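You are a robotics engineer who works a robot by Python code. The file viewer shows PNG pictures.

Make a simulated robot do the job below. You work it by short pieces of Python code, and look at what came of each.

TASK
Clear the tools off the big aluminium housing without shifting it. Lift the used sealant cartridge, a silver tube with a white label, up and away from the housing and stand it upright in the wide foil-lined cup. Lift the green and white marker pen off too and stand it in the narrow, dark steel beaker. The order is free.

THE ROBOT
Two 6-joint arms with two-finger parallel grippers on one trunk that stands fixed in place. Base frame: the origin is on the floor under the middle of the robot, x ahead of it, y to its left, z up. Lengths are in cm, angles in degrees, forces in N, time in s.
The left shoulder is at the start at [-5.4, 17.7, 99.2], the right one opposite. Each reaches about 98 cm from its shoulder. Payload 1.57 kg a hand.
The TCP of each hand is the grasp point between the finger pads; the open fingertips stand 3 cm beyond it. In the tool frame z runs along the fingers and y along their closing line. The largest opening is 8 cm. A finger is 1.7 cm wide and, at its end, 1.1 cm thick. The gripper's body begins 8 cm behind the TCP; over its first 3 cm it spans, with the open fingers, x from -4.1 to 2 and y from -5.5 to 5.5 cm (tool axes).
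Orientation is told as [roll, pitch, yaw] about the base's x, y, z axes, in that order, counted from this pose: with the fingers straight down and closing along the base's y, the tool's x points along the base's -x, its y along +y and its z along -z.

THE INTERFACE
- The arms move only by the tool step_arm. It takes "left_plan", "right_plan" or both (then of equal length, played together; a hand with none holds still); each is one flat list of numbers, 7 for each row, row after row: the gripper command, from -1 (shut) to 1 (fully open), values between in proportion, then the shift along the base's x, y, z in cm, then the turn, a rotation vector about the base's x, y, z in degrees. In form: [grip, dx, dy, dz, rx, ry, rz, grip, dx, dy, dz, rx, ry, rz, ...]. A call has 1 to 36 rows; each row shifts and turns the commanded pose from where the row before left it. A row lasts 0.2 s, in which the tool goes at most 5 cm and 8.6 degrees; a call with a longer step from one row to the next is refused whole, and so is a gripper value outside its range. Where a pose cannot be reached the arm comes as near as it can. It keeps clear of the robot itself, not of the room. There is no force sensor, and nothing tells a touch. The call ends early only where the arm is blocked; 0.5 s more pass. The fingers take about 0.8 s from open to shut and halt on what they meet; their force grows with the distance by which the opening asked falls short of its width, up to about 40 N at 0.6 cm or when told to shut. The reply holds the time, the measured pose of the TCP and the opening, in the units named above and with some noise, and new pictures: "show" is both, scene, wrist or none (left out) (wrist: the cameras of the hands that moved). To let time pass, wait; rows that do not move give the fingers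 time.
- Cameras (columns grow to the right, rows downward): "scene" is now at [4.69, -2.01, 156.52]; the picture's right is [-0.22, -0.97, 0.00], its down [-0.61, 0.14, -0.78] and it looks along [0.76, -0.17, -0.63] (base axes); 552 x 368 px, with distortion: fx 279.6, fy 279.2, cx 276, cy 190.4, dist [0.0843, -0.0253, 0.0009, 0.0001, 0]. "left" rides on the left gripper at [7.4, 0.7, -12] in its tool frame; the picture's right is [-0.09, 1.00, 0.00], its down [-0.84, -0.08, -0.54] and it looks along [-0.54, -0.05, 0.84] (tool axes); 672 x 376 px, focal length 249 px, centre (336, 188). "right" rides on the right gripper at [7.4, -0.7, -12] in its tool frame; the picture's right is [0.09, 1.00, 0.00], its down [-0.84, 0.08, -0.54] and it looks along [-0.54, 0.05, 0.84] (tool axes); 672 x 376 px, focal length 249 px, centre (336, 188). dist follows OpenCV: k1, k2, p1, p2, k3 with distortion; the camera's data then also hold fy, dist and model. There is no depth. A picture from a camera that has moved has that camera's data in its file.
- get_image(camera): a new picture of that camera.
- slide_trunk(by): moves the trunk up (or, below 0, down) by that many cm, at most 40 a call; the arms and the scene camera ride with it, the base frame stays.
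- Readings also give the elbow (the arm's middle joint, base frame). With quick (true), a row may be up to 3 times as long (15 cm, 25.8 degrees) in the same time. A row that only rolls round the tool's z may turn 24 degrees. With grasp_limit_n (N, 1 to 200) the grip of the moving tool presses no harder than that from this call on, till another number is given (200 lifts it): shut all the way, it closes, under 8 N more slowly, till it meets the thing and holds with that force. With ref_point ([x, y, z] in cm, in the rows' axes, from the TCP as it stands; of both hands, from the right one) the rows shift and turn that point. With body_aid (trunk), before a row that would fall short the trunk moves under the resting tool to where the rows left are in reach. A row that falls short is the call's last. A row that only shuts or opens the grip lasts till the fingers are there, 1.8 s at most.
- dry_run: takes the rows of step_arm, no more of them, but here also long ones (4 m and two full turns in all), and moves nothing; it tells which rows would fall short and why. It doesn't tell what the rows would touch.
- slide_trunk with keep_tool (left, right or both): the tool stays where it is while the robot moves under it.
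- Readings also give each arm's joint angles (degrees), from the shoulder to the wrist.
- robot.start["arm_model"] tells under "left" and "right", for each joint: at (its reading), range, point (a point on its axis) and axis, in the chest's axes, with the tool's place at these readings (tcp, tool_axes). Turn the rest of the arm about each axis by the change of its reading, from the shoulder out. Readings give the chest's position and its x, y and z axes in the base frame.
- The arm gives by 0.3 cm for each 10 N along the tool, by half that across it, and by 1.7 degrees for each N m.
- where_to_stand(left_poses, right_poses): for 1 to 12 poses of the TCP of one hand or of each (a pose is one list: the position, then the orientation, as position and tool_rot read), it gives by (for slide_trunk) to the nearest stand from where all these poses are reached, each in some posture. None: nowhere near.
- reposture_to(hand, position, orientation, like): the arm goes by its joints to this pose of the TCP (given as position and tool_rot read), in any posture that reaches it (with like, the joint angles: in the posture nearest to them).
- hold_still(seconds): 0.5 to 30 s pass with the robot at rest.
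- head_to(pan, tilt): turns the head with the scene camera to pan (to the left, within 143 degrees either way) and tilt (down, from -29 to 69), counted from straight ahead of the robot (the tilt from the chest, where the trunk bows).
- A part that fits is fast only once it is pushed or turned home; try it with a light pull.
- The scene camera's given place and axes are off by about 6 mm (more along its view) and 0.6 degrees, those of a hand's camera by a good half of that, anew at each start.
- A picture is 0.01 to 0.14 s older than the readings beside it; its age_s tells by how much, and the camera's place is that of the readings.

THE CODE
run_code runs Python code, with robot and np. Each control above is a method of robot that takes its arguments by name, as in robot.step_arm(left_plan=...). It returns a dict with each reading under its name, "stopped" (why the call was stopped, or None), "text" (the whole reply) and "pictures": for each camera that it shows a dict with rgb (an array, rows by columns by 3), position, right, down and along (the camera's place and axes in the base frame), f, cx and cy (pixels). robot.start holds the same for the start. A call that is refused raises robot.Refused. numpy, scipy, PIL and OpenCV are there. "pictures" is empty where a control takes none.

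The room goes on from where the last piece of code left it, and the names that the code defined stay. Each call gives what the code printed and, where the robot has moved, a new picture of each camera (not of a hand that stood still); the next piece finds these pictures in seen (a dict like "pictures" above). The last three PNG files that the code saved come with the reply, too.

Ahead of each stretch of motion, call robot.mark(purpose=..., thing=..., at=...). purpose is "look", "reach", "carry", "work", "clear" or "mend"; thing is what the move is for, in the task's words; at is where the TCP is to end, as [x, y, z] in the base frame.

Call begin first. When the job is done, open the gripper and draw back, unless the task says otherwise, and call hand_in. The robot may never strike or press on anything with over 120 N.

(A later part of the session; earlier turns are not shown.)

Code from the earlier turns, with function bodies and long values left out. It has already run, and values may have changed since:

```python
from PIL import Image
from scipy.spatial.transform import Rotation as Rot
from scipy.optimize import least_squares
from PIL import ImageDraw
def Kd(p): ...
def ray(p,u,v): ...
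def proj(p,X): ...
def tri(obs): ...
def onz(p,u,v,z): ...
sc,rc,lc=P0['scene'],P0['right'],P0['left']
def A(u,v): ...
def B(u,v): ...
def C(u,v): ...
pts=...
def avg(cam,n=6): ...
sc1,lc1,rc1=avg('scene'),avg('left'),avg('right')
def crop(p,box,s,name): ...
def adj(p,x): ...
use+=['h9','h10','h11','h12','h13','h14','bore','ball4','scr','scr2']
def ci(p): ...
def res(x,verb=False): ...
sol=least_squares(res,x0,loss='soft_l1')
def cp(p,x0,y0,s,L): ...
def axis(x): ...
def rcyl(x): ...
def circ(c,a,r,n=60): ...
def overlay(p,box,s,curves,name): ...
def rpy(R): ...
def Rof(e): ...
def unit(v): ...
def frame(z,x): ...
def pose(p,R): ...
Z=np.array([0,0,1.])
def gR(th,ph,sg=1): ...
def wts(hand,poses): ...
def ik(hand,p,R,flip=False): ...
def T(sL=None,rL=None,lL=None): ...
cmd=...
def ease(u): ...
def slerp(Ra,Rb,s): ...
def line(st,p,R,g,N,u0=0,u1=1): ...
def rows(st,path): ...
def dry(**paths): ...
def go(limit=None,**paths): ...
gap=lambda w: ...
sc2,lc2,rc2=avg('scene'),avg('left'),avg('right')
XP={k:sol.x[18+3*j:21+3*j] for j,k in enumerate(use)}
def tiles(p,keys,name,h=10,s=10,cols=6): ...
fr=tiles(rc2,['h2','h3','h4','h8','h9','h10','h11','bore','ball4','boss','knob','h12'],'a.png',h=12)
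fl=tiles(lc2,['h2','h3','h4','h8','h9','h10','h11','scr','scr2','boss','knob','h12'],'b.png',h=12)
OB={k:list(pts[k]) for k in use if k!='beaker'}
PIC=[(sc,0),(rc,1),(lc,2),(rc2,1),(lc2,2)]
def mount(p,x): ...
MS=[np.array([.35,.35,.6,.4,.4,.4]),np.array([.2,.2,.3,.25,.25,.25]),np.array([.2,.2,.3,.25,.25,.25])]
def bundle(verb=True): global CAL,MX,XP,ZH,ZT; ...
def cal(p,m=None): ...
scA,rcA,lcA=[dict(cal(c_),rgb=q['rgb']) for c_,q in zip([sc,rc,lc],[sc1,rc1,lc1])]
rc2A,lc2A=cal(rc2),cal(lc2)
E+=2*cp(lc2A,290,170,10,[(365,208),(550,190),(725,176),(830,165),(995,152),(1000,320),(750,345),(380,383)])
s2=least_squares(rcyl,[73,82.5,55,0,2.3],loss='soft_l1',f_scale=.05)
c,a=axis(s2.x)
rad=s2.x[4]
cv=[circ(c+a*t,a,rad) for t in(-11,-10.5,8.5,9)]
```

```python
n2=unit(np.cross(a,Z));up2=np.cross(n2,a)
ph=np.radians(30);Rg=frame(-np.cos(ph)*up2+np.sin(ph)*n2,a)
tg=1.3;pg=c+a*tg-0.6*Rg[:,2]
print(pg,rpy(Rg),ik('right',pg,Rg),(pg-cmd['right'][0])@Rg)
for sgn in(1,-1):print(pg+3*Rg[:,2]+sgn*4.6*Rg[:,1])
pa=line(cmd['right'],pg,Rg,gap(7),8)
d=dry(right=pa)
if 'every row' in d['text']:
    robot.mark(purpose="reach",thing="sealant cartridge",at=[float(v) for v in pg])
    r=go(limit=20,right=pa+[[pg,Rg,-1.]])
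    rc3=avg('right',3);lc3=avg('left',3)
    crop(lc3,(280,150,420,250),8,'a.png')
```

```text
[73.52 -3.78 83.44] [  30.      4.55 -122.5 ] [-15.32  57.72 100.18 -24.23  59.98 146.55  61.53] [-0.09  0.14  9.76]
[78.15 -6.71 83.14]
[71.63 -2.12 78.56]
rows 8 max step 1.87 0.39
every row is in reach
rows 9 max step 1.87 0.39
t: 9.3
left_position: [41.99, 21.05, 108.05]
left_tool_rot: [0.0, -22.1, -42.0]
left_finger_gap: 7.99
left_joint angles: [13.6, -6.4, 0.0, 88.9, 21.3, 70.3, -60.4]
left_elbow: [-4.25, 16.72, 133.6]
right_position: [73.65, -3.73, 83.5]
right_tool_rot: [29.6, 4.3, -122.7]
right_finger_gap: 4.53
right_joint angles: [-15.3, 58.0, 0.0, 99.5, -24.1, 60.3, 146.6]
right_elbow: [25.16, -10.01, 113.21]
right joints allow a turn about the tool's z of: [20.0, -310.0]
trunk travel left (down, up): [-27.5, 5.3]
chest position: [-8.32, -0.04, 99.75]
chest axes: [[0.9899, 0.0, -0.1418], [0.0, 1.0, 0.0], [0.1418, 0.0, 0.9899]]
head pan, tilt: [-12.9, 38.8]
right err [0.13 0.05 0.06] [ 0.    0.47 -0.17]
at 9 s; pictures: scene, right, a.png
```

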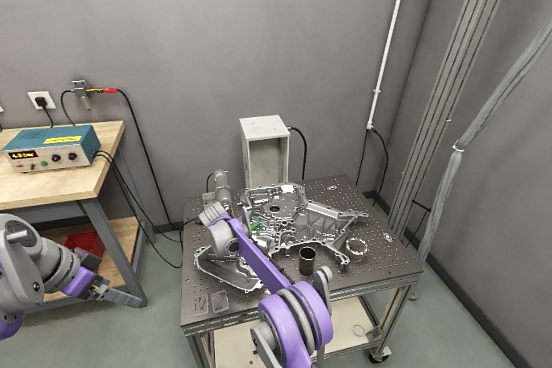

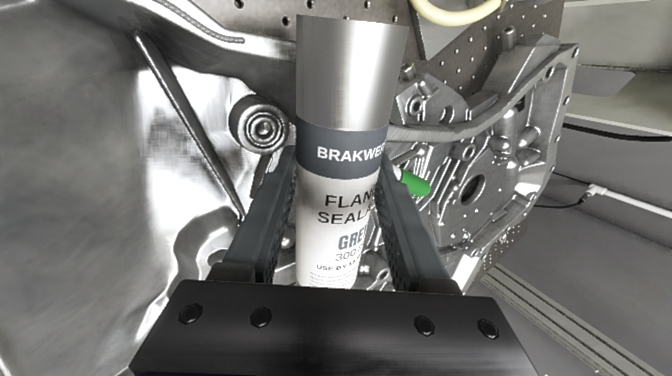

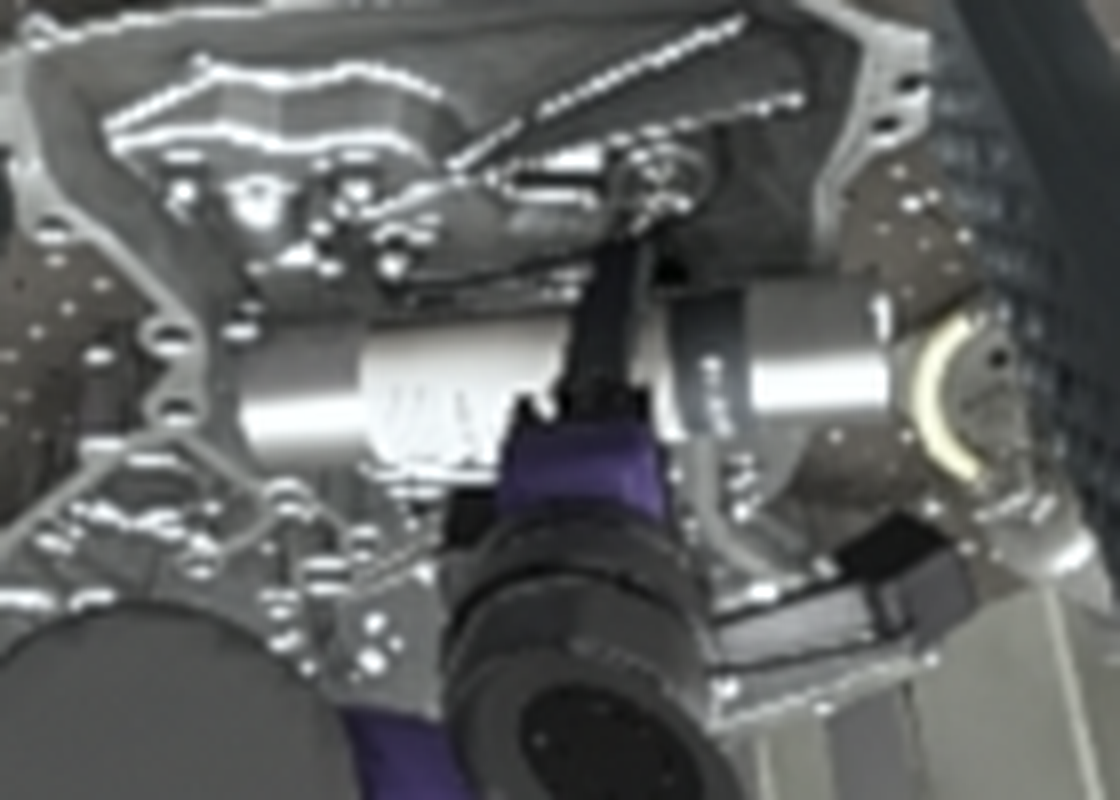

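```python
from scipy.special import comb
def bez(P,s):
    P=np.array(P,float);m=len(P)-1
    return sum(comb(m,i)*s**i*(1-s)**(m-i)*P[i] for i in range(m+1))
def curve(st,P,R,g,N,u0=0,u1=1,g0=0,g1=1):
    P=[st[0]]+list(P);ss=np.linspace(0,1,400);Q=np.array([bez(P,s) for s in ss]);L=np.r_[0,np.cumsum(np.linalg.norm(np.diff(Q,axis=0),axis=1))]
    out=[]
    for i in range(1,N+1):
        u=i/N;p=bez(P,np.interp(ease(u)*L[-1],L,ss))
        out.append([p,slerp(st[1],R,ease((u-u0)/(u1-u0))),st[2]+(g-st[2])*ease((u-g0)/(g1-g0))])
    return out
def Rup(az,pit=0):
    az,pit=np.radians([az,pit]);return frame([np.cos(az)*np.cos(pit),np.sin(az)*np.cos(pit),-np.sin(pit)],Z)
cupo=[(cal(p),u,v) for p,u,v in pts['cup']];print('cup',tri(cupo))
cup=np.array([60.8,-44.9,80.9]);beak=np.array([59.4,-26.3,84.1])
Rp=Rup(8);ph_=np.array([cup[0],cup[1],95.3])-0.6*Rp[:,2]
pc=curve(cmd['right'],[pg+[-1,0,16],[69,-12,106],[ph_[0],ph_[1]+4,106],ph_],Rp,-1,32,0.2,0.92)
for p,R,g in pc[1::2]:print(p,'bottom',p+0.6*R[:,2]-12*R[:,0],ik('right',p,R))
d=dry(right=pc)
```

```text
cup (array([ 60.75, -44.91,  80.85]), [[-0.0, 0.0], [-0.0, 0.0], [-0.0, 0.1]])
[73.48 -3.78 83.99] bottom [ 67.33 -14.    82.52] [-15.34  57.22  99.65 -24.25  59.99 146.58  61.53]
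[73.36 -3.84 85.61] bottom [ 67.21 -14.06  84.14] [-15.37  55.74  98.09 -24.26  60.   146.61  61.55]
[73.09 -4.12 88.23] bottom [ 66.94 -14.34  86.76] [-15.29  53.3   95.61 -24.22  59.96 146.52  61.56]
[72.58 -4.97 91.64] bottom [ 66.41 -15.15  89.96] [-14.69  49.23  93.24 -23.57  58.97 146.37  61.2 ]
[71.68 -6.91 95.39] bottom [ 65.48 -16.9   92.89] [-12.8   42.47  92.75 -21.12  55.25 146.16  59.76]
[ 70.35 -10.28  98.73] bottom [ 64.19 -19.85  94.87] [ -9.11  34.23  94.25 -15.92  49.03 144.58  57.17]
[ 68.74 -14.79 101.12] bottom [ 62.82 -23.62  95.52] [ -3.53  26.44  97.41  -6.25  41.35 139.71  53.76]
[ 67.03 -19.91 102.51] bottom [ 61.65 -27.64  95.05] [  3.54  20.7  101.95  10.29  34.32 129.16  50.12]
[ 65.36 -25.2  103.04] bottom [ 60.86 -31.5   93.85] [ 11.28  18.01 107.75  33.87  30.76 112.79  46.81]
[ 63.81 -30.33 102.85] bottom [ 60.45 -35.01  92.3 ] [ 18.65  18.68 114.48  57.99  31.77  96.86  44.29]
[ 62.47 -35.02 102.04] bottom [ 60.35 -38.09  90.61] [ 24.79  22.18 121.44  76.37  35.25  87.02  42.8 ]
[ 61.41 -39.   100.7 ] bottom [ 60.45 -40.67  88.84] [ 29.32  27.35 127.77  88.83  38.75  82.46  42.29]
[ 60.69 -42.02  98.98] bottom [ 60.63 -42.65  86.98] [ 32.23  32.84 132.85  96.8   41.21  80.69  42.47]
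[ 60.32 -43.91  97.18] bottom [ 60.8  -43.95  85.18] [ 33.77  37.43 136.35 101.04  42.53  80.13  42.94]
[ 60.21 -44.77  95.81] bottom [ 60.81 -44.69  83.81] [ 34.42  40.05 138.04 101.85  43.12  80.15  43.35]
[ 60.21 -44.98  95.3 ] bottom [ 60.8 -44.9  83.3] [ 34.57  40.88 138.53 101.82  43.27  80.19  43.5 ]
rows 32 max step 2.8 5.93
every row is in reach
at 9 s; pictures: scene
```

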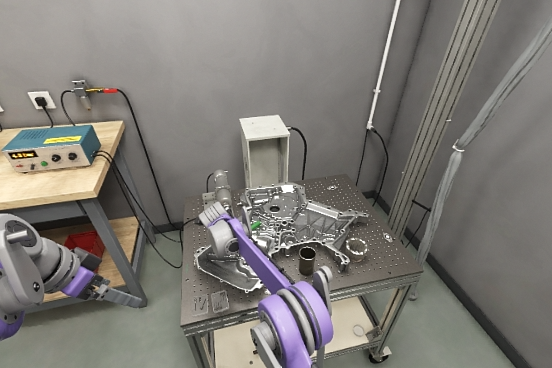

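```python
robot.mark(purpose="carry",thing="sealant cartridge",at=[float(ph_[0]),float(ph_[1]),88.0])
r=go(right=pc)
sc4,lc4,rc4=avg('scene'),avg('left'),avg('right')
crop(sc4,(320,170,410,275),10,'a.png')
crop(lc4,(270,170,410,270),9,'b.png')
crop(rc4,(250,0,450,300),4,'c.png')
```

```text
rows 32 max step 2.8 5.93
t: 16.2
left_position: [42.0, 21.05, 108.05]
left_tool_rot: [0.0, -22.1, -42.0]
left_finger_gap: 7.99
left_joint angles: [13.6, -6.4, 0.0, 88.9, 21.3, 70.3, -60.4]
left_elbow: [-4.25, 16.72, 133.6]
right_position: [60.22, -45.04, 95.35]
right_tool_rot: [8.2, 89.7, -163.8]
right_finger_gap: 4.5
right_joint angles: [34.6, 40.6, 0.0, 138.2, 101.4, 43.3, 80.5]
right_elbow: [16.64, -30.19, 122.53]
right joints allow a turn about the tool's z of: [90.0, -250.0]
trunk travel left (down, up): [-27.5, 5.3]
chest position: [-8.31, -0.05, 99.76]
chest axes: [[0.9899, 0.0, -0.1419], [0.0, 1.0, 0.0001], [0.1419, -0.0001, 0.9899]]
head pan, tilt: [-12.9, 38.8]
right err [ 0.01 -0.06  0.05] [-0.08  0.29 -0.  ]
at 16 s; pictures: scene, right, a.png, b.png, c.png
```

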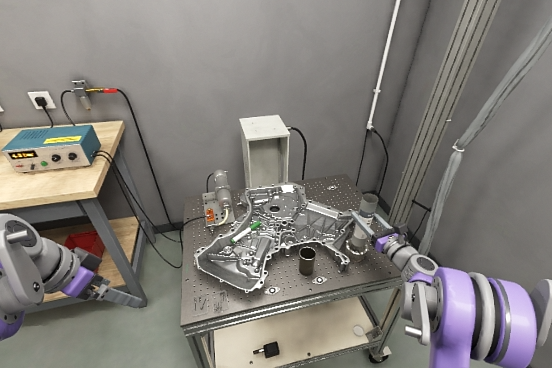

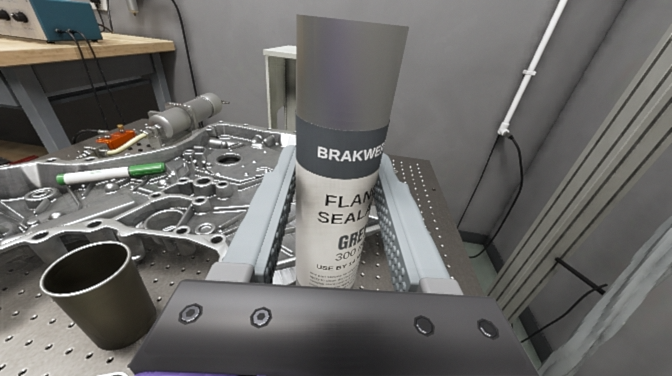

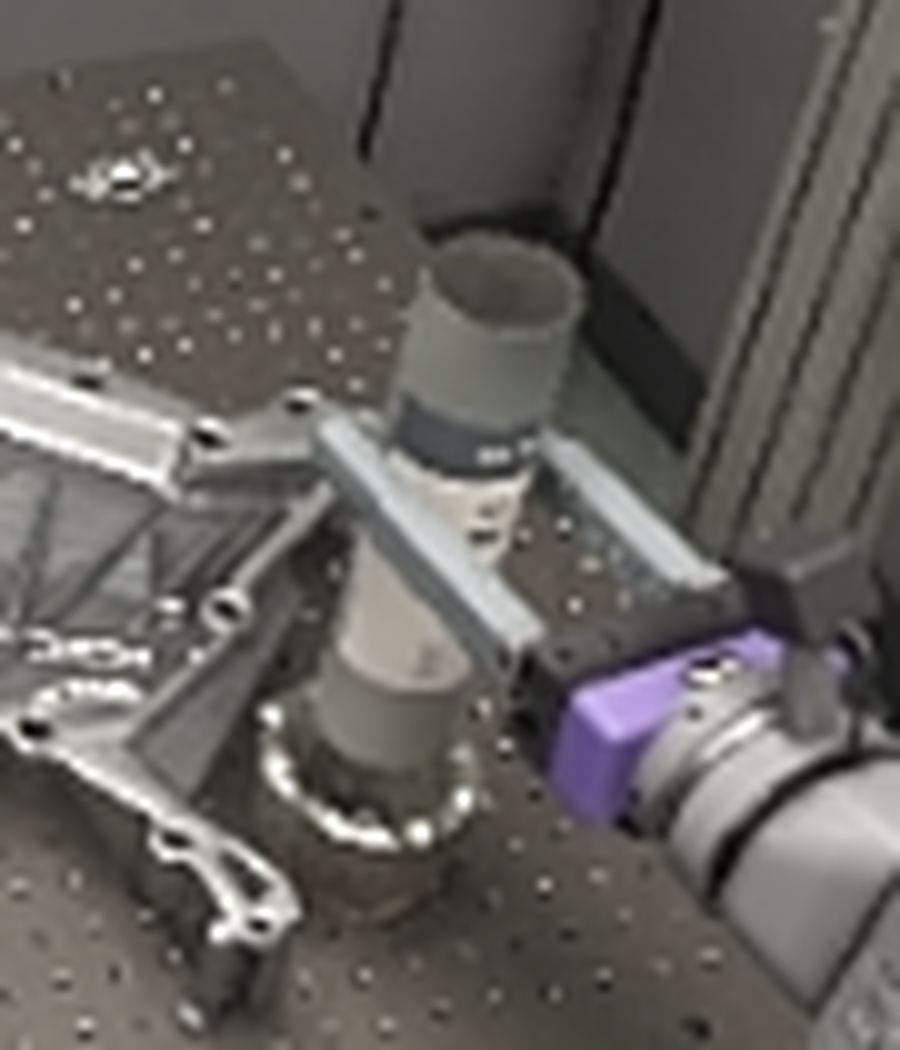

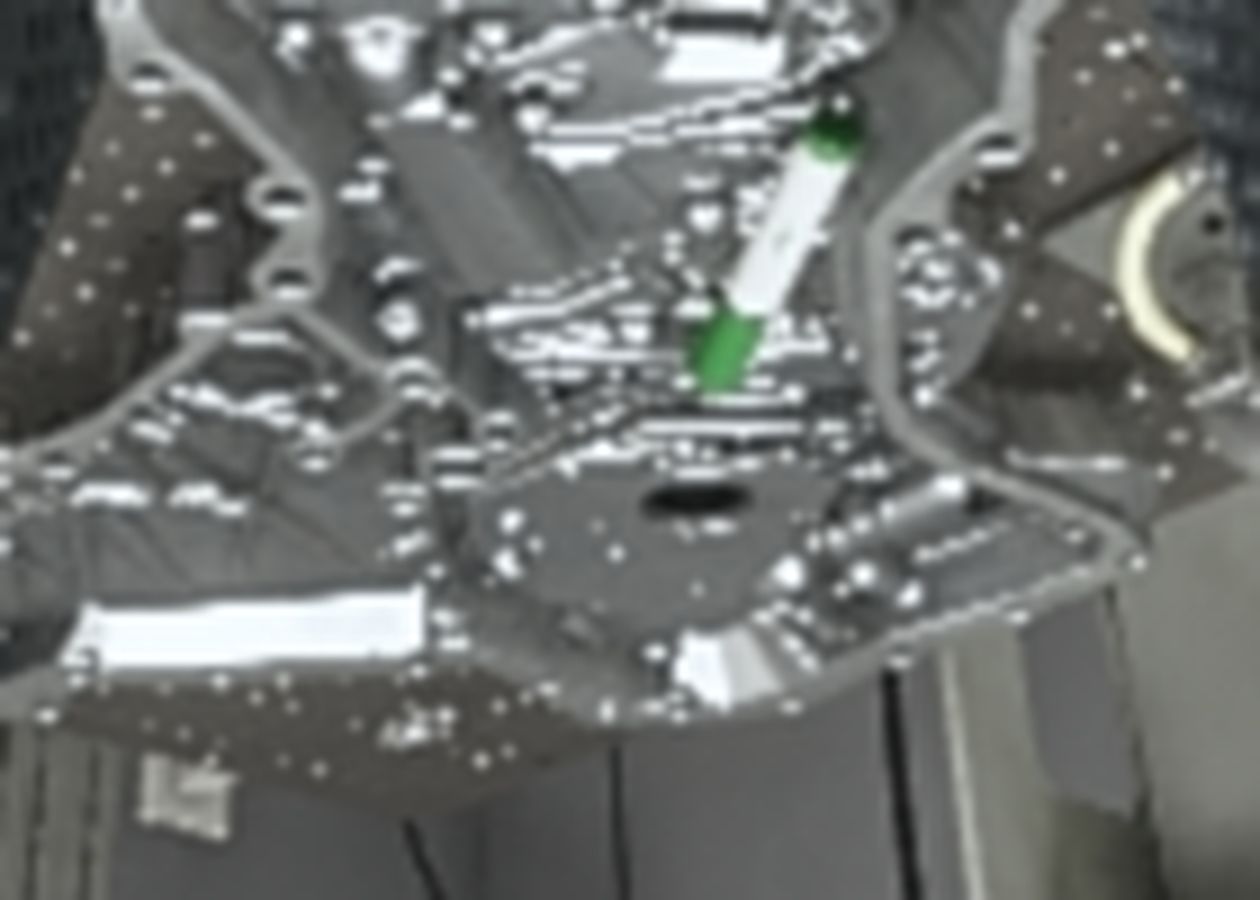

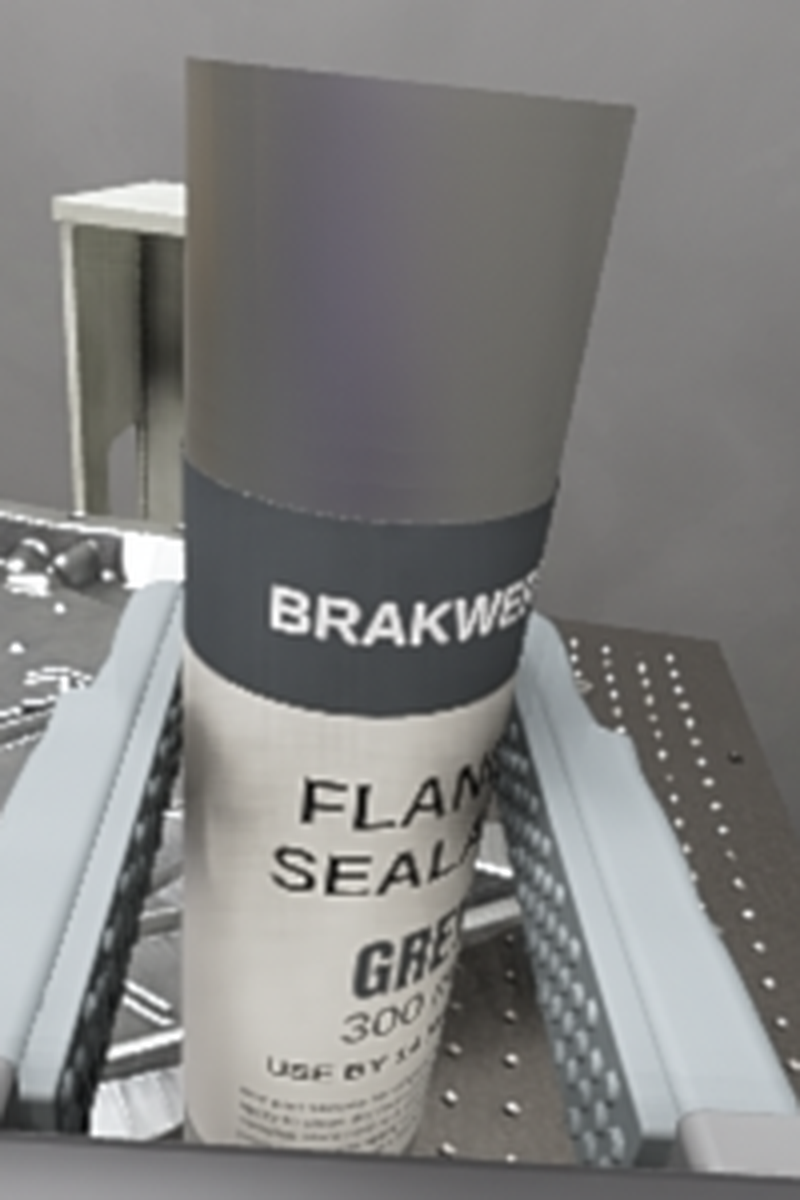

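```python
rc4A=mount(rc4,MX[1]);sc4A=mount(sc4,MX[0])
E4=cp(rc4A,250,0,4,[(187,65),(186,250),(184,440),(184,640),(185,900),(186,1120),(635,110),(597,290),(559,470),(516,680),(470,890),(425,1100)])
E4s=cp(sc4A,320,170,10,[(422,275),(395,400),(345,600),(315,700),(585,300),(548,420),(462,730),(508,550)])
def fitup(E,r0=None):
    def f(x):
        c_=np.array([x[0],x[1],95.]);a_=unit([x[2],x[3],1]);o_=[]
        for p,u,v in E:
            o,d=ray(p,u,v);n_=unit(np.cross(d,a_));o_.append((abs((o-c_)@n_)-(r0 or x[4]))/(np.linalg.norm(o-c_)/p['f']))
        return np.array(o_)
    s=least_squares(f,[60.8,-44.9,0,0,2.3]);print(s.x,np.degrees(s.x[2:4]),s.fun);return np.array([s.x[0],s.x[1],95.]),unit([s.x[2],s.x[3],1]),(r0 or s.x[4])
fitup(E4,2.3);fitup(E4,2.25);c4,a4,r4=fitup(E4+E4s)
cv=[circ(c4+a4*t,a4,r4) for t in(8,-11.7)]+[circ(np.array([60.75,-44.91,80.85]),Z,3.0),circ(np.array([60.75,-44.91,80.85]),Z,3.7)]
overlay(sc4A,(320,170,410,275),10,cv,'a.png')
overlay(rc4A,(250,0,450,300),4,cv,'c.png')
fr4=tiles(rc4A,['h9','h10','h11','h7','h13','bore','boss','h14'],'b.png',h=12)
```

```text
[ 61.23 -44.98  -0.02   0.     2.3 ] [-1.03  0.14] [-0.29 -0.14  0.26  0.3   0.09 -0.21 -0.1  -0.07 -0.03  0.32  0.   -0.12]
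[ 60.96 -45.    -0.02   0.     2.3 ] [-1.03  0.14] [-0.29 -0.13  0.26  0.29  0.09 -0.21 -0.1  -0.07 -0.03  0.32  0.   -0.12]
[ 60.56 -45.04  -0.01   0.     2.18] [-0.73  0.19] [-0.24 -0.1   0.27  0.27  0.01 -0.36 -0.   -0.01 -0.01  0.27 -0.12 -0.35
  0.48  0.04 -0.07  0.37  0.16  0.16  0.88  0.14]
at 16 s; pictures: a.png, c.png, b.png
```

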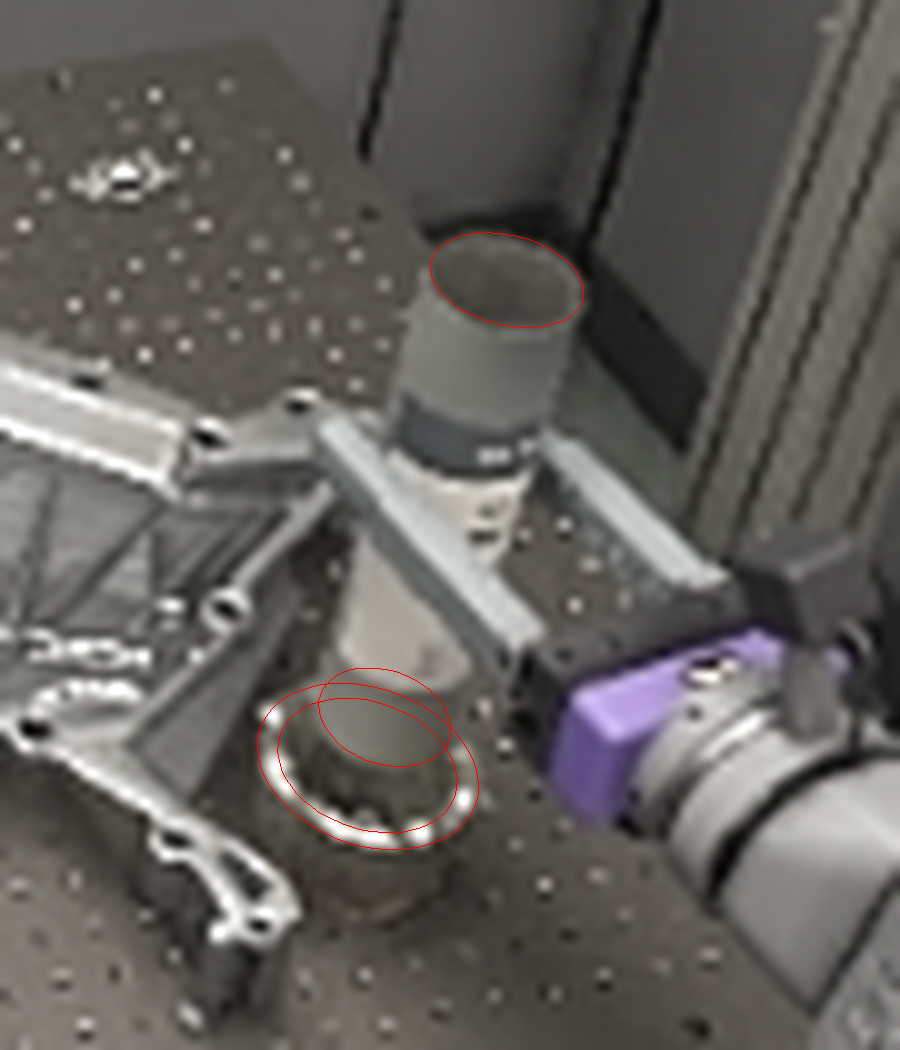

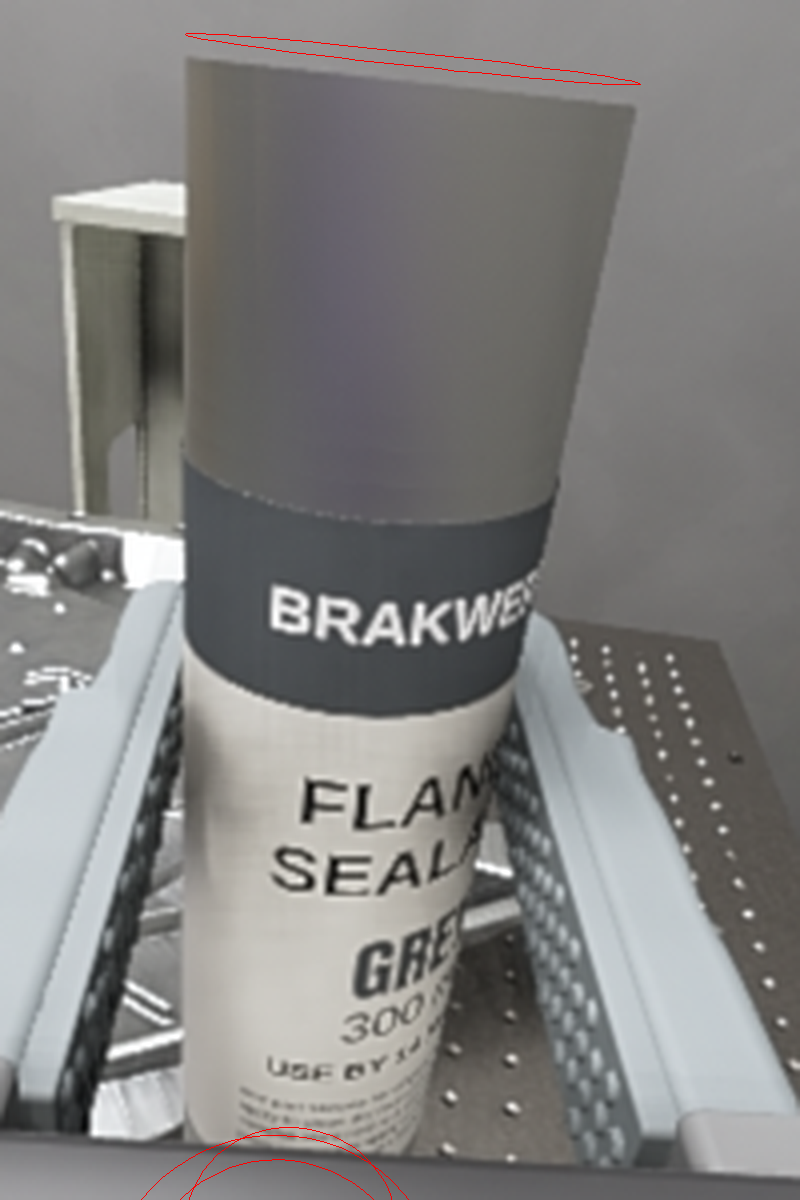

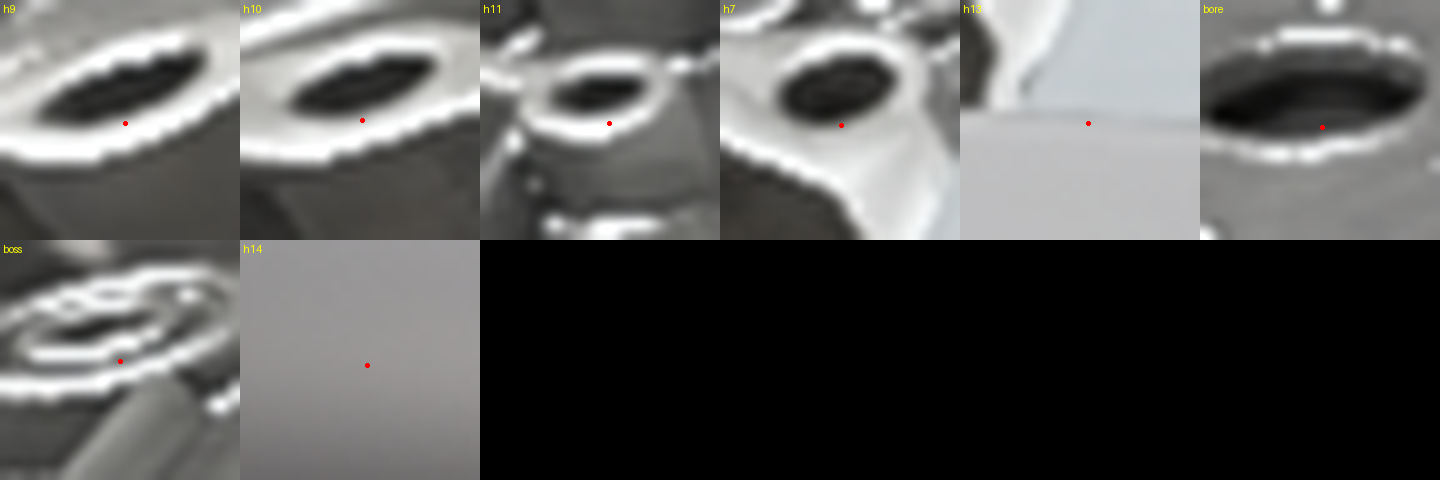

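```python
PIC.append((rc4,1))
for k,uv in dict(h9=(122,88),h10=(364,86),h11=(598,95),h7=(837,90),bore=(1312,95)).items():OB[k].append((rc4,)+fr4(k,*uv)[1:])
OB['h9']=[o for o in OB['h9'] if o[0] is not lc]
OB['cup']=list(pts['cup'])
bundle()
rc4A=cal(rc4);sc4A=dict(cal(sc),rgb=sc4['rgb'])
E4=[(rc4A,u,v) for p,u,v in E4];E4s=[(sc4A,u,v) for p,u,v in E4s]
fitup(E4,2.25);fitup(E4+E4s,2.25);c4,a4,r4=fitup(E4+E4s)
cup=XP['cup']
cv=[circ(c4+a4*t,a4,r4) for t in(8,-11.7)]+[circ(cup,Z,3.0),circ(cup,Z,3.7)]
overlay(sc4A,(335,185,390,265),14,cv,'a.png')
overlay(rc4A,(250,0,450,300),4,cv,'c.png')
```

```text
ball1 [ 54.13 -29.1   76.29] [-0.2 -0.  -0.1  0.  -0.  -0.1]
ball2 [ 54.15 -13.14  76.31] [ 0.  -0.  -0.   0.1  0.  -0.1]
ball3 [ 66.07 -61.11  76.27] [-0.   0.1 -0.   0. ]
h1 [54.52 -9.83 81.07] [-0.   0.1 -0.   0.   0.   0. ]
h2 [ 57.55 -11.78  81.05] [-0.1 -0.2 -0.1 -0.   0.1 -0.2  0.   0.1]
h3 [52.7  -5.06 81.03] [ 0.1  0.3  0.1  0.1 -0.1 -0.   0.  -0.1]
h4 [58.27  1.99 80.99] [-0.2 -0.1 -0.   0.  -0.3  0.  -0.1 -0.1 -0.1  0.1]
h5 [ 68.71 -43.26  81.04] [ 0.1  0.2  0.  -0.3  0.   0.6]
h6 [ 55.39 -38.28  81.06] [-0.3  0.5 -0.1  0.3 -0.  -0.2]
h7 [ 67.18 -31.75  81.04] [ 0.4 -0.1 -0.1  0.2  0.1 -0.1 -0.1  0. ]
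h8 [71.55  8.72 81.04] [ 0.   0.  -0.   0.3 -0.2 -0.3]
h9 [ 63.59 -14.09  81.02] [ 0.1 -0.1 -0.  -0.3  0.1  0.1  0.4 -0.3 -0.  -0.1]
h10 [ 66.26 -17.58  81.03] [ 0.1  0.1 -0.1  0.1  0.1 -0.1 -0.   0.  -0.1  0.1]
h11 [ 73.46 -25.78  81.01] [ 0.  -0.1  0.3 -0.2  0.  -0.   0.2  0.  -0.2 -0.2  0.1 -0.1]
h12 [ 77.71 -46.53  80.77] [-0.1 -0.5  0.2 -0.  -0.2 -0. ]
h13 [ 64.84 -34.34  81.08] [ 0.7  0.2  0.   0.2  0.1 -0.1]
h14 [ 59.25 -37.08  80.99] [ 0.2  0.1  0.1 -0.2  0.   0.4]
bore [ 88.21 -22.01  79.39] [-0.3  0.4  0.2 -0.2  1.1  0.1  0.1  0.3]
ball4 [100.08 -53.12  76.2 ] [-0.  -0.2  0.   0.1 -0.2  0. ]
scr [ 51.68 -25.11  75.95] [-0.1 -0.3 -0.1  0.   0.  -0.3  0.1 -0. ]
scr2 [64.86 13.1  75.92] [ 0.   0.1 -0.  -0.3  0.3  0.2 -0.1  0.2]
boss [72.61 -1.06 77.83] [-0.  -0.5 -0.8  0.7  0.1 -0.3 -0.4  0.   0.1  0.4]
cup [ 60.74 -44.84  81.13] [-0.  0.  0. -0. -0.  0.]
[[ 0.12 -0.03 -0.69  0.61  0.81  0.45]
 [ 0.04 -0.02  0.22  0.    0.04 -0.14]
 [ 0.01  0.02 -0.65 -0.16 -0.21 -0.01]] [75.93 81.02] 26.640753139305204
[[ 0.   -0.   -0.    0.01  0.01  0.01]
 [-0.   -0.    0.02  0.03 -0.03 -0.02]
 [ 0.   -0.   -0.01 -0.01 -0.01 -0.01]
 [ 0.01 -0.   -0.01 -0.    0.04  0.  ]
 [-0.    0.    0.01 -0.01 -0.01  0.  ]
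 [-0.    0.01 -0.   -0.03 -0.    0.  ]]
[ 60.74 -45.09  -0.01   0.     2.3 ] [-0.84  0.22] [-0.29 -0.13  0.26  0.29  0.09 -0.21 -0.1  -0.07 -0.03  0.32  0.   -0.12]
[ 60.71 -45.1   -0.01   0.     2.3 ] [-0.59  0.25] [-0.28 -0.14  0.23  0.24 -0.01 -0.36 -0.07 -0.07 -0.07  0.23 -0.15 -0.36
  0.1  -0.29 -0.29  0.2   0.17  0.11  0.67  0.02]
[ 60.64 -45.1   -0.01   0.     2.23] [-0.66  0.24] [-0.26 -0.11  0.27  0.28  0.04 -0.3  -0.04 -0.03 -0.02  0.3  -0.06 -0.25
  0.29 -0.11 -0.14  0.34  0.06  0.02  0.61 -0.06]
at 16 s; pictures: a.png, c.png
```

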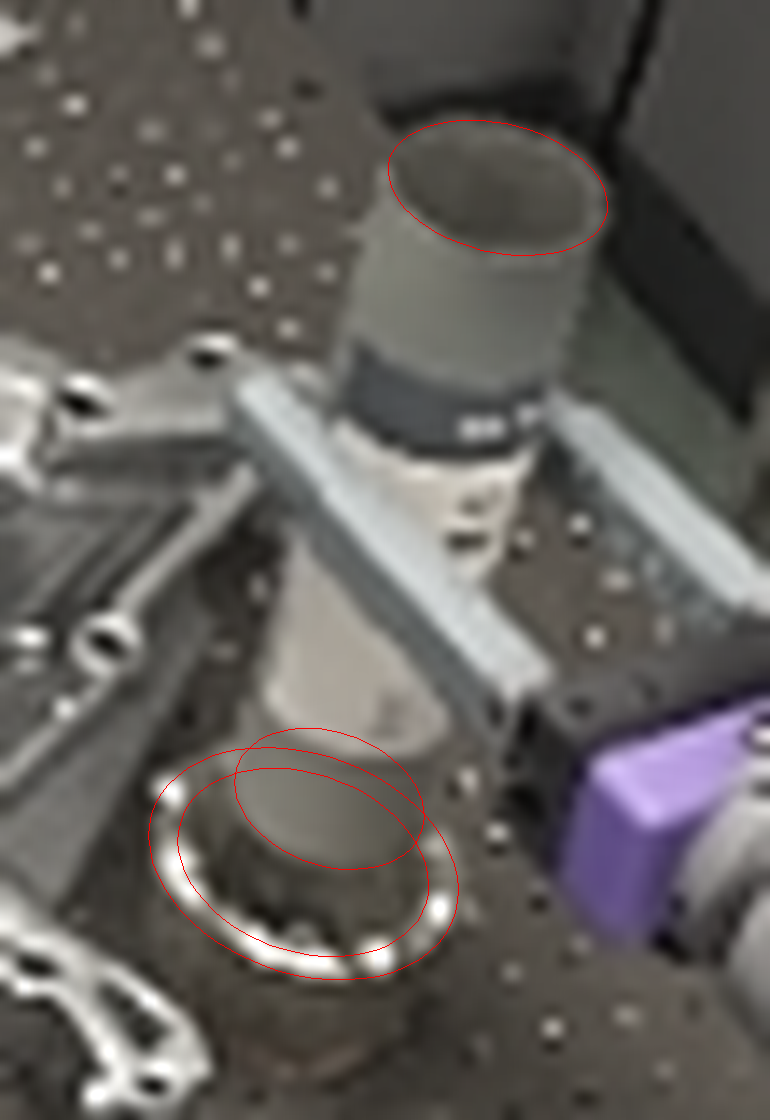

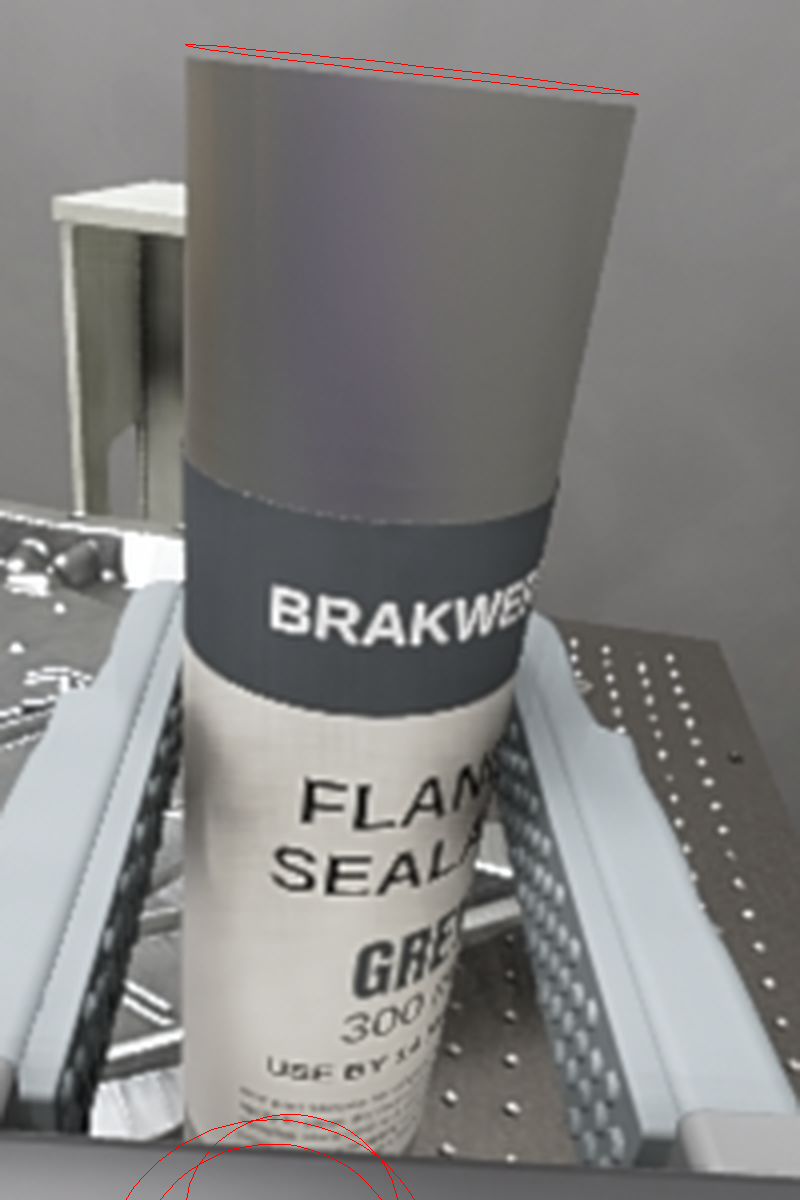

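```python
p_,u,v=cp(cal(rc),255,135,8,[(297,245)])[0]
for z in(76,76.3,76.6,77):print(onz(p_,u,v,z))
Rc=Rot.from_euler('xy',[0.2,0.7],degrees=True).as_matrix()
Rp2=Rc@cmd['right'][1]
pdn=cmd['right'][0]+np.array([0.08,0.25,-6.8])
path=curve(cmd['right'],[cmd['right'][0]+[0.08,0.25,-1],cmd['right'][0]+[0.08,0.25,-2],pdn],Rp2,-1,11,0,0.4)
robot.mark(purpose="carry",thing="sealant cartridge",at=[float(v) for v in pdn])
r=go(right=path)
sc5,rc5=avg('scene'),avg('right')
crop(sc5,(330,195,395,275),13,'a.png')
crop(rc5,(250,0,450,300),4,'c.png')
```

```text
[ 61.52 -45.03  76.  ]
[ 61.36 -44.98  76.3 ]
[ 61.2  -44.94  76.6 ]
[ 60.99 -44.88  77.  ]
rows 11 max step 0.97 0.25
t: 18.8
left_position: [41.95, 21.09, 108.05]
left_tool_rot: [0.0, -22.1, -42.0]
left_finger_gap: 7.99
left_joint angles: [13.6, -6.4, 0.0, 88.9, 21.3, 70.4, -60.4]
left_elbow: [-4.53, 16.85, 133.64]
right_position: [60.28, -44.67, 88.73]
right_tool_rot: [-4.7, 89.3, -176.8]
right_finger_gap: 4.5
right_joint angles: [33.9, 49.7, 0.0, 145.7, 101.0, 42.4, 80.8]
right_elbow: [19.37, -32.23, 118.02]
right joints allow a turn about the tool's z of: [90.0, -250.0]
trunk travel left (down, up): [-27.5, 5.3]
chest position: [-8.35, -0.01, 99.77]
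chest axes: [[0.99, 0.0, -0.1413], [0.0, 1.0, -0.0003], [0.1413, 0.0003, 0.99]]
head pan, tilt: [-12.9, 38.8]
right err [-0.01  0.06  0.23] [-0.24 -0.   -0.1 ]
at 19 s; pictures: scene, right, a.png, c.png
```

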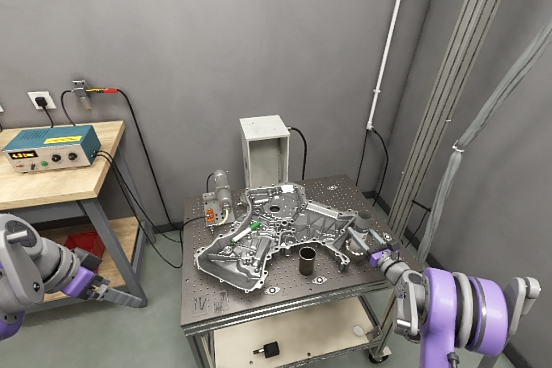

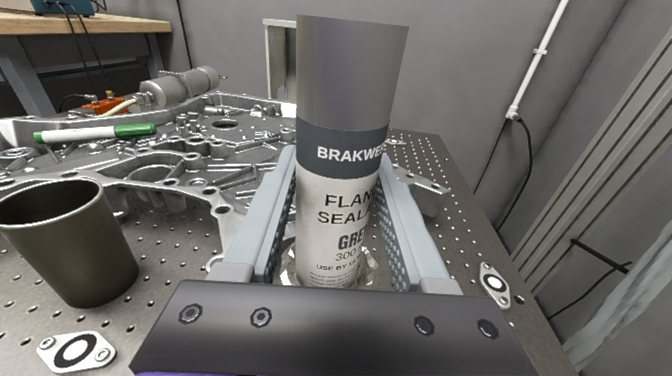

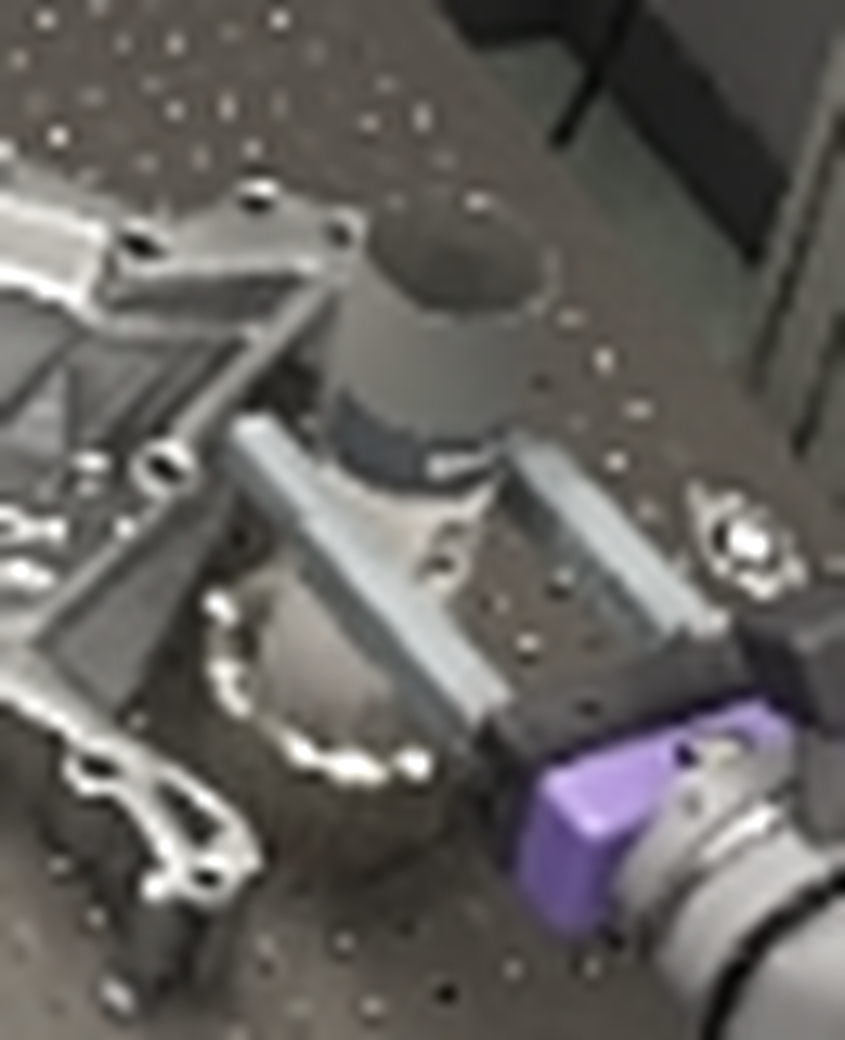

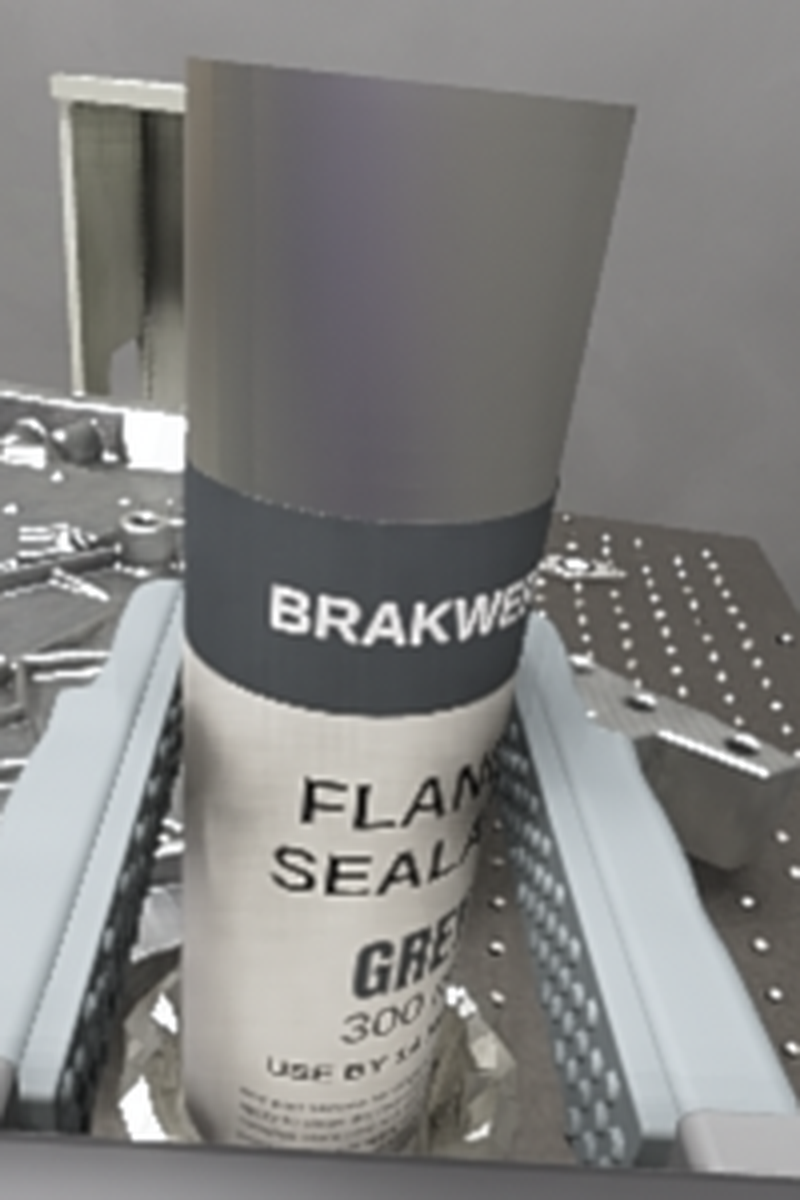

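```python
crop(rc4,(40,140,200,210),9,'a.png')
crop(rc5,(15,100,185,170),8,'b.png')
crop(sc5,(215,205,275,260),16,'c.png')
```

```text
at 19 s; pictures: a.png, b.png, c.png
```

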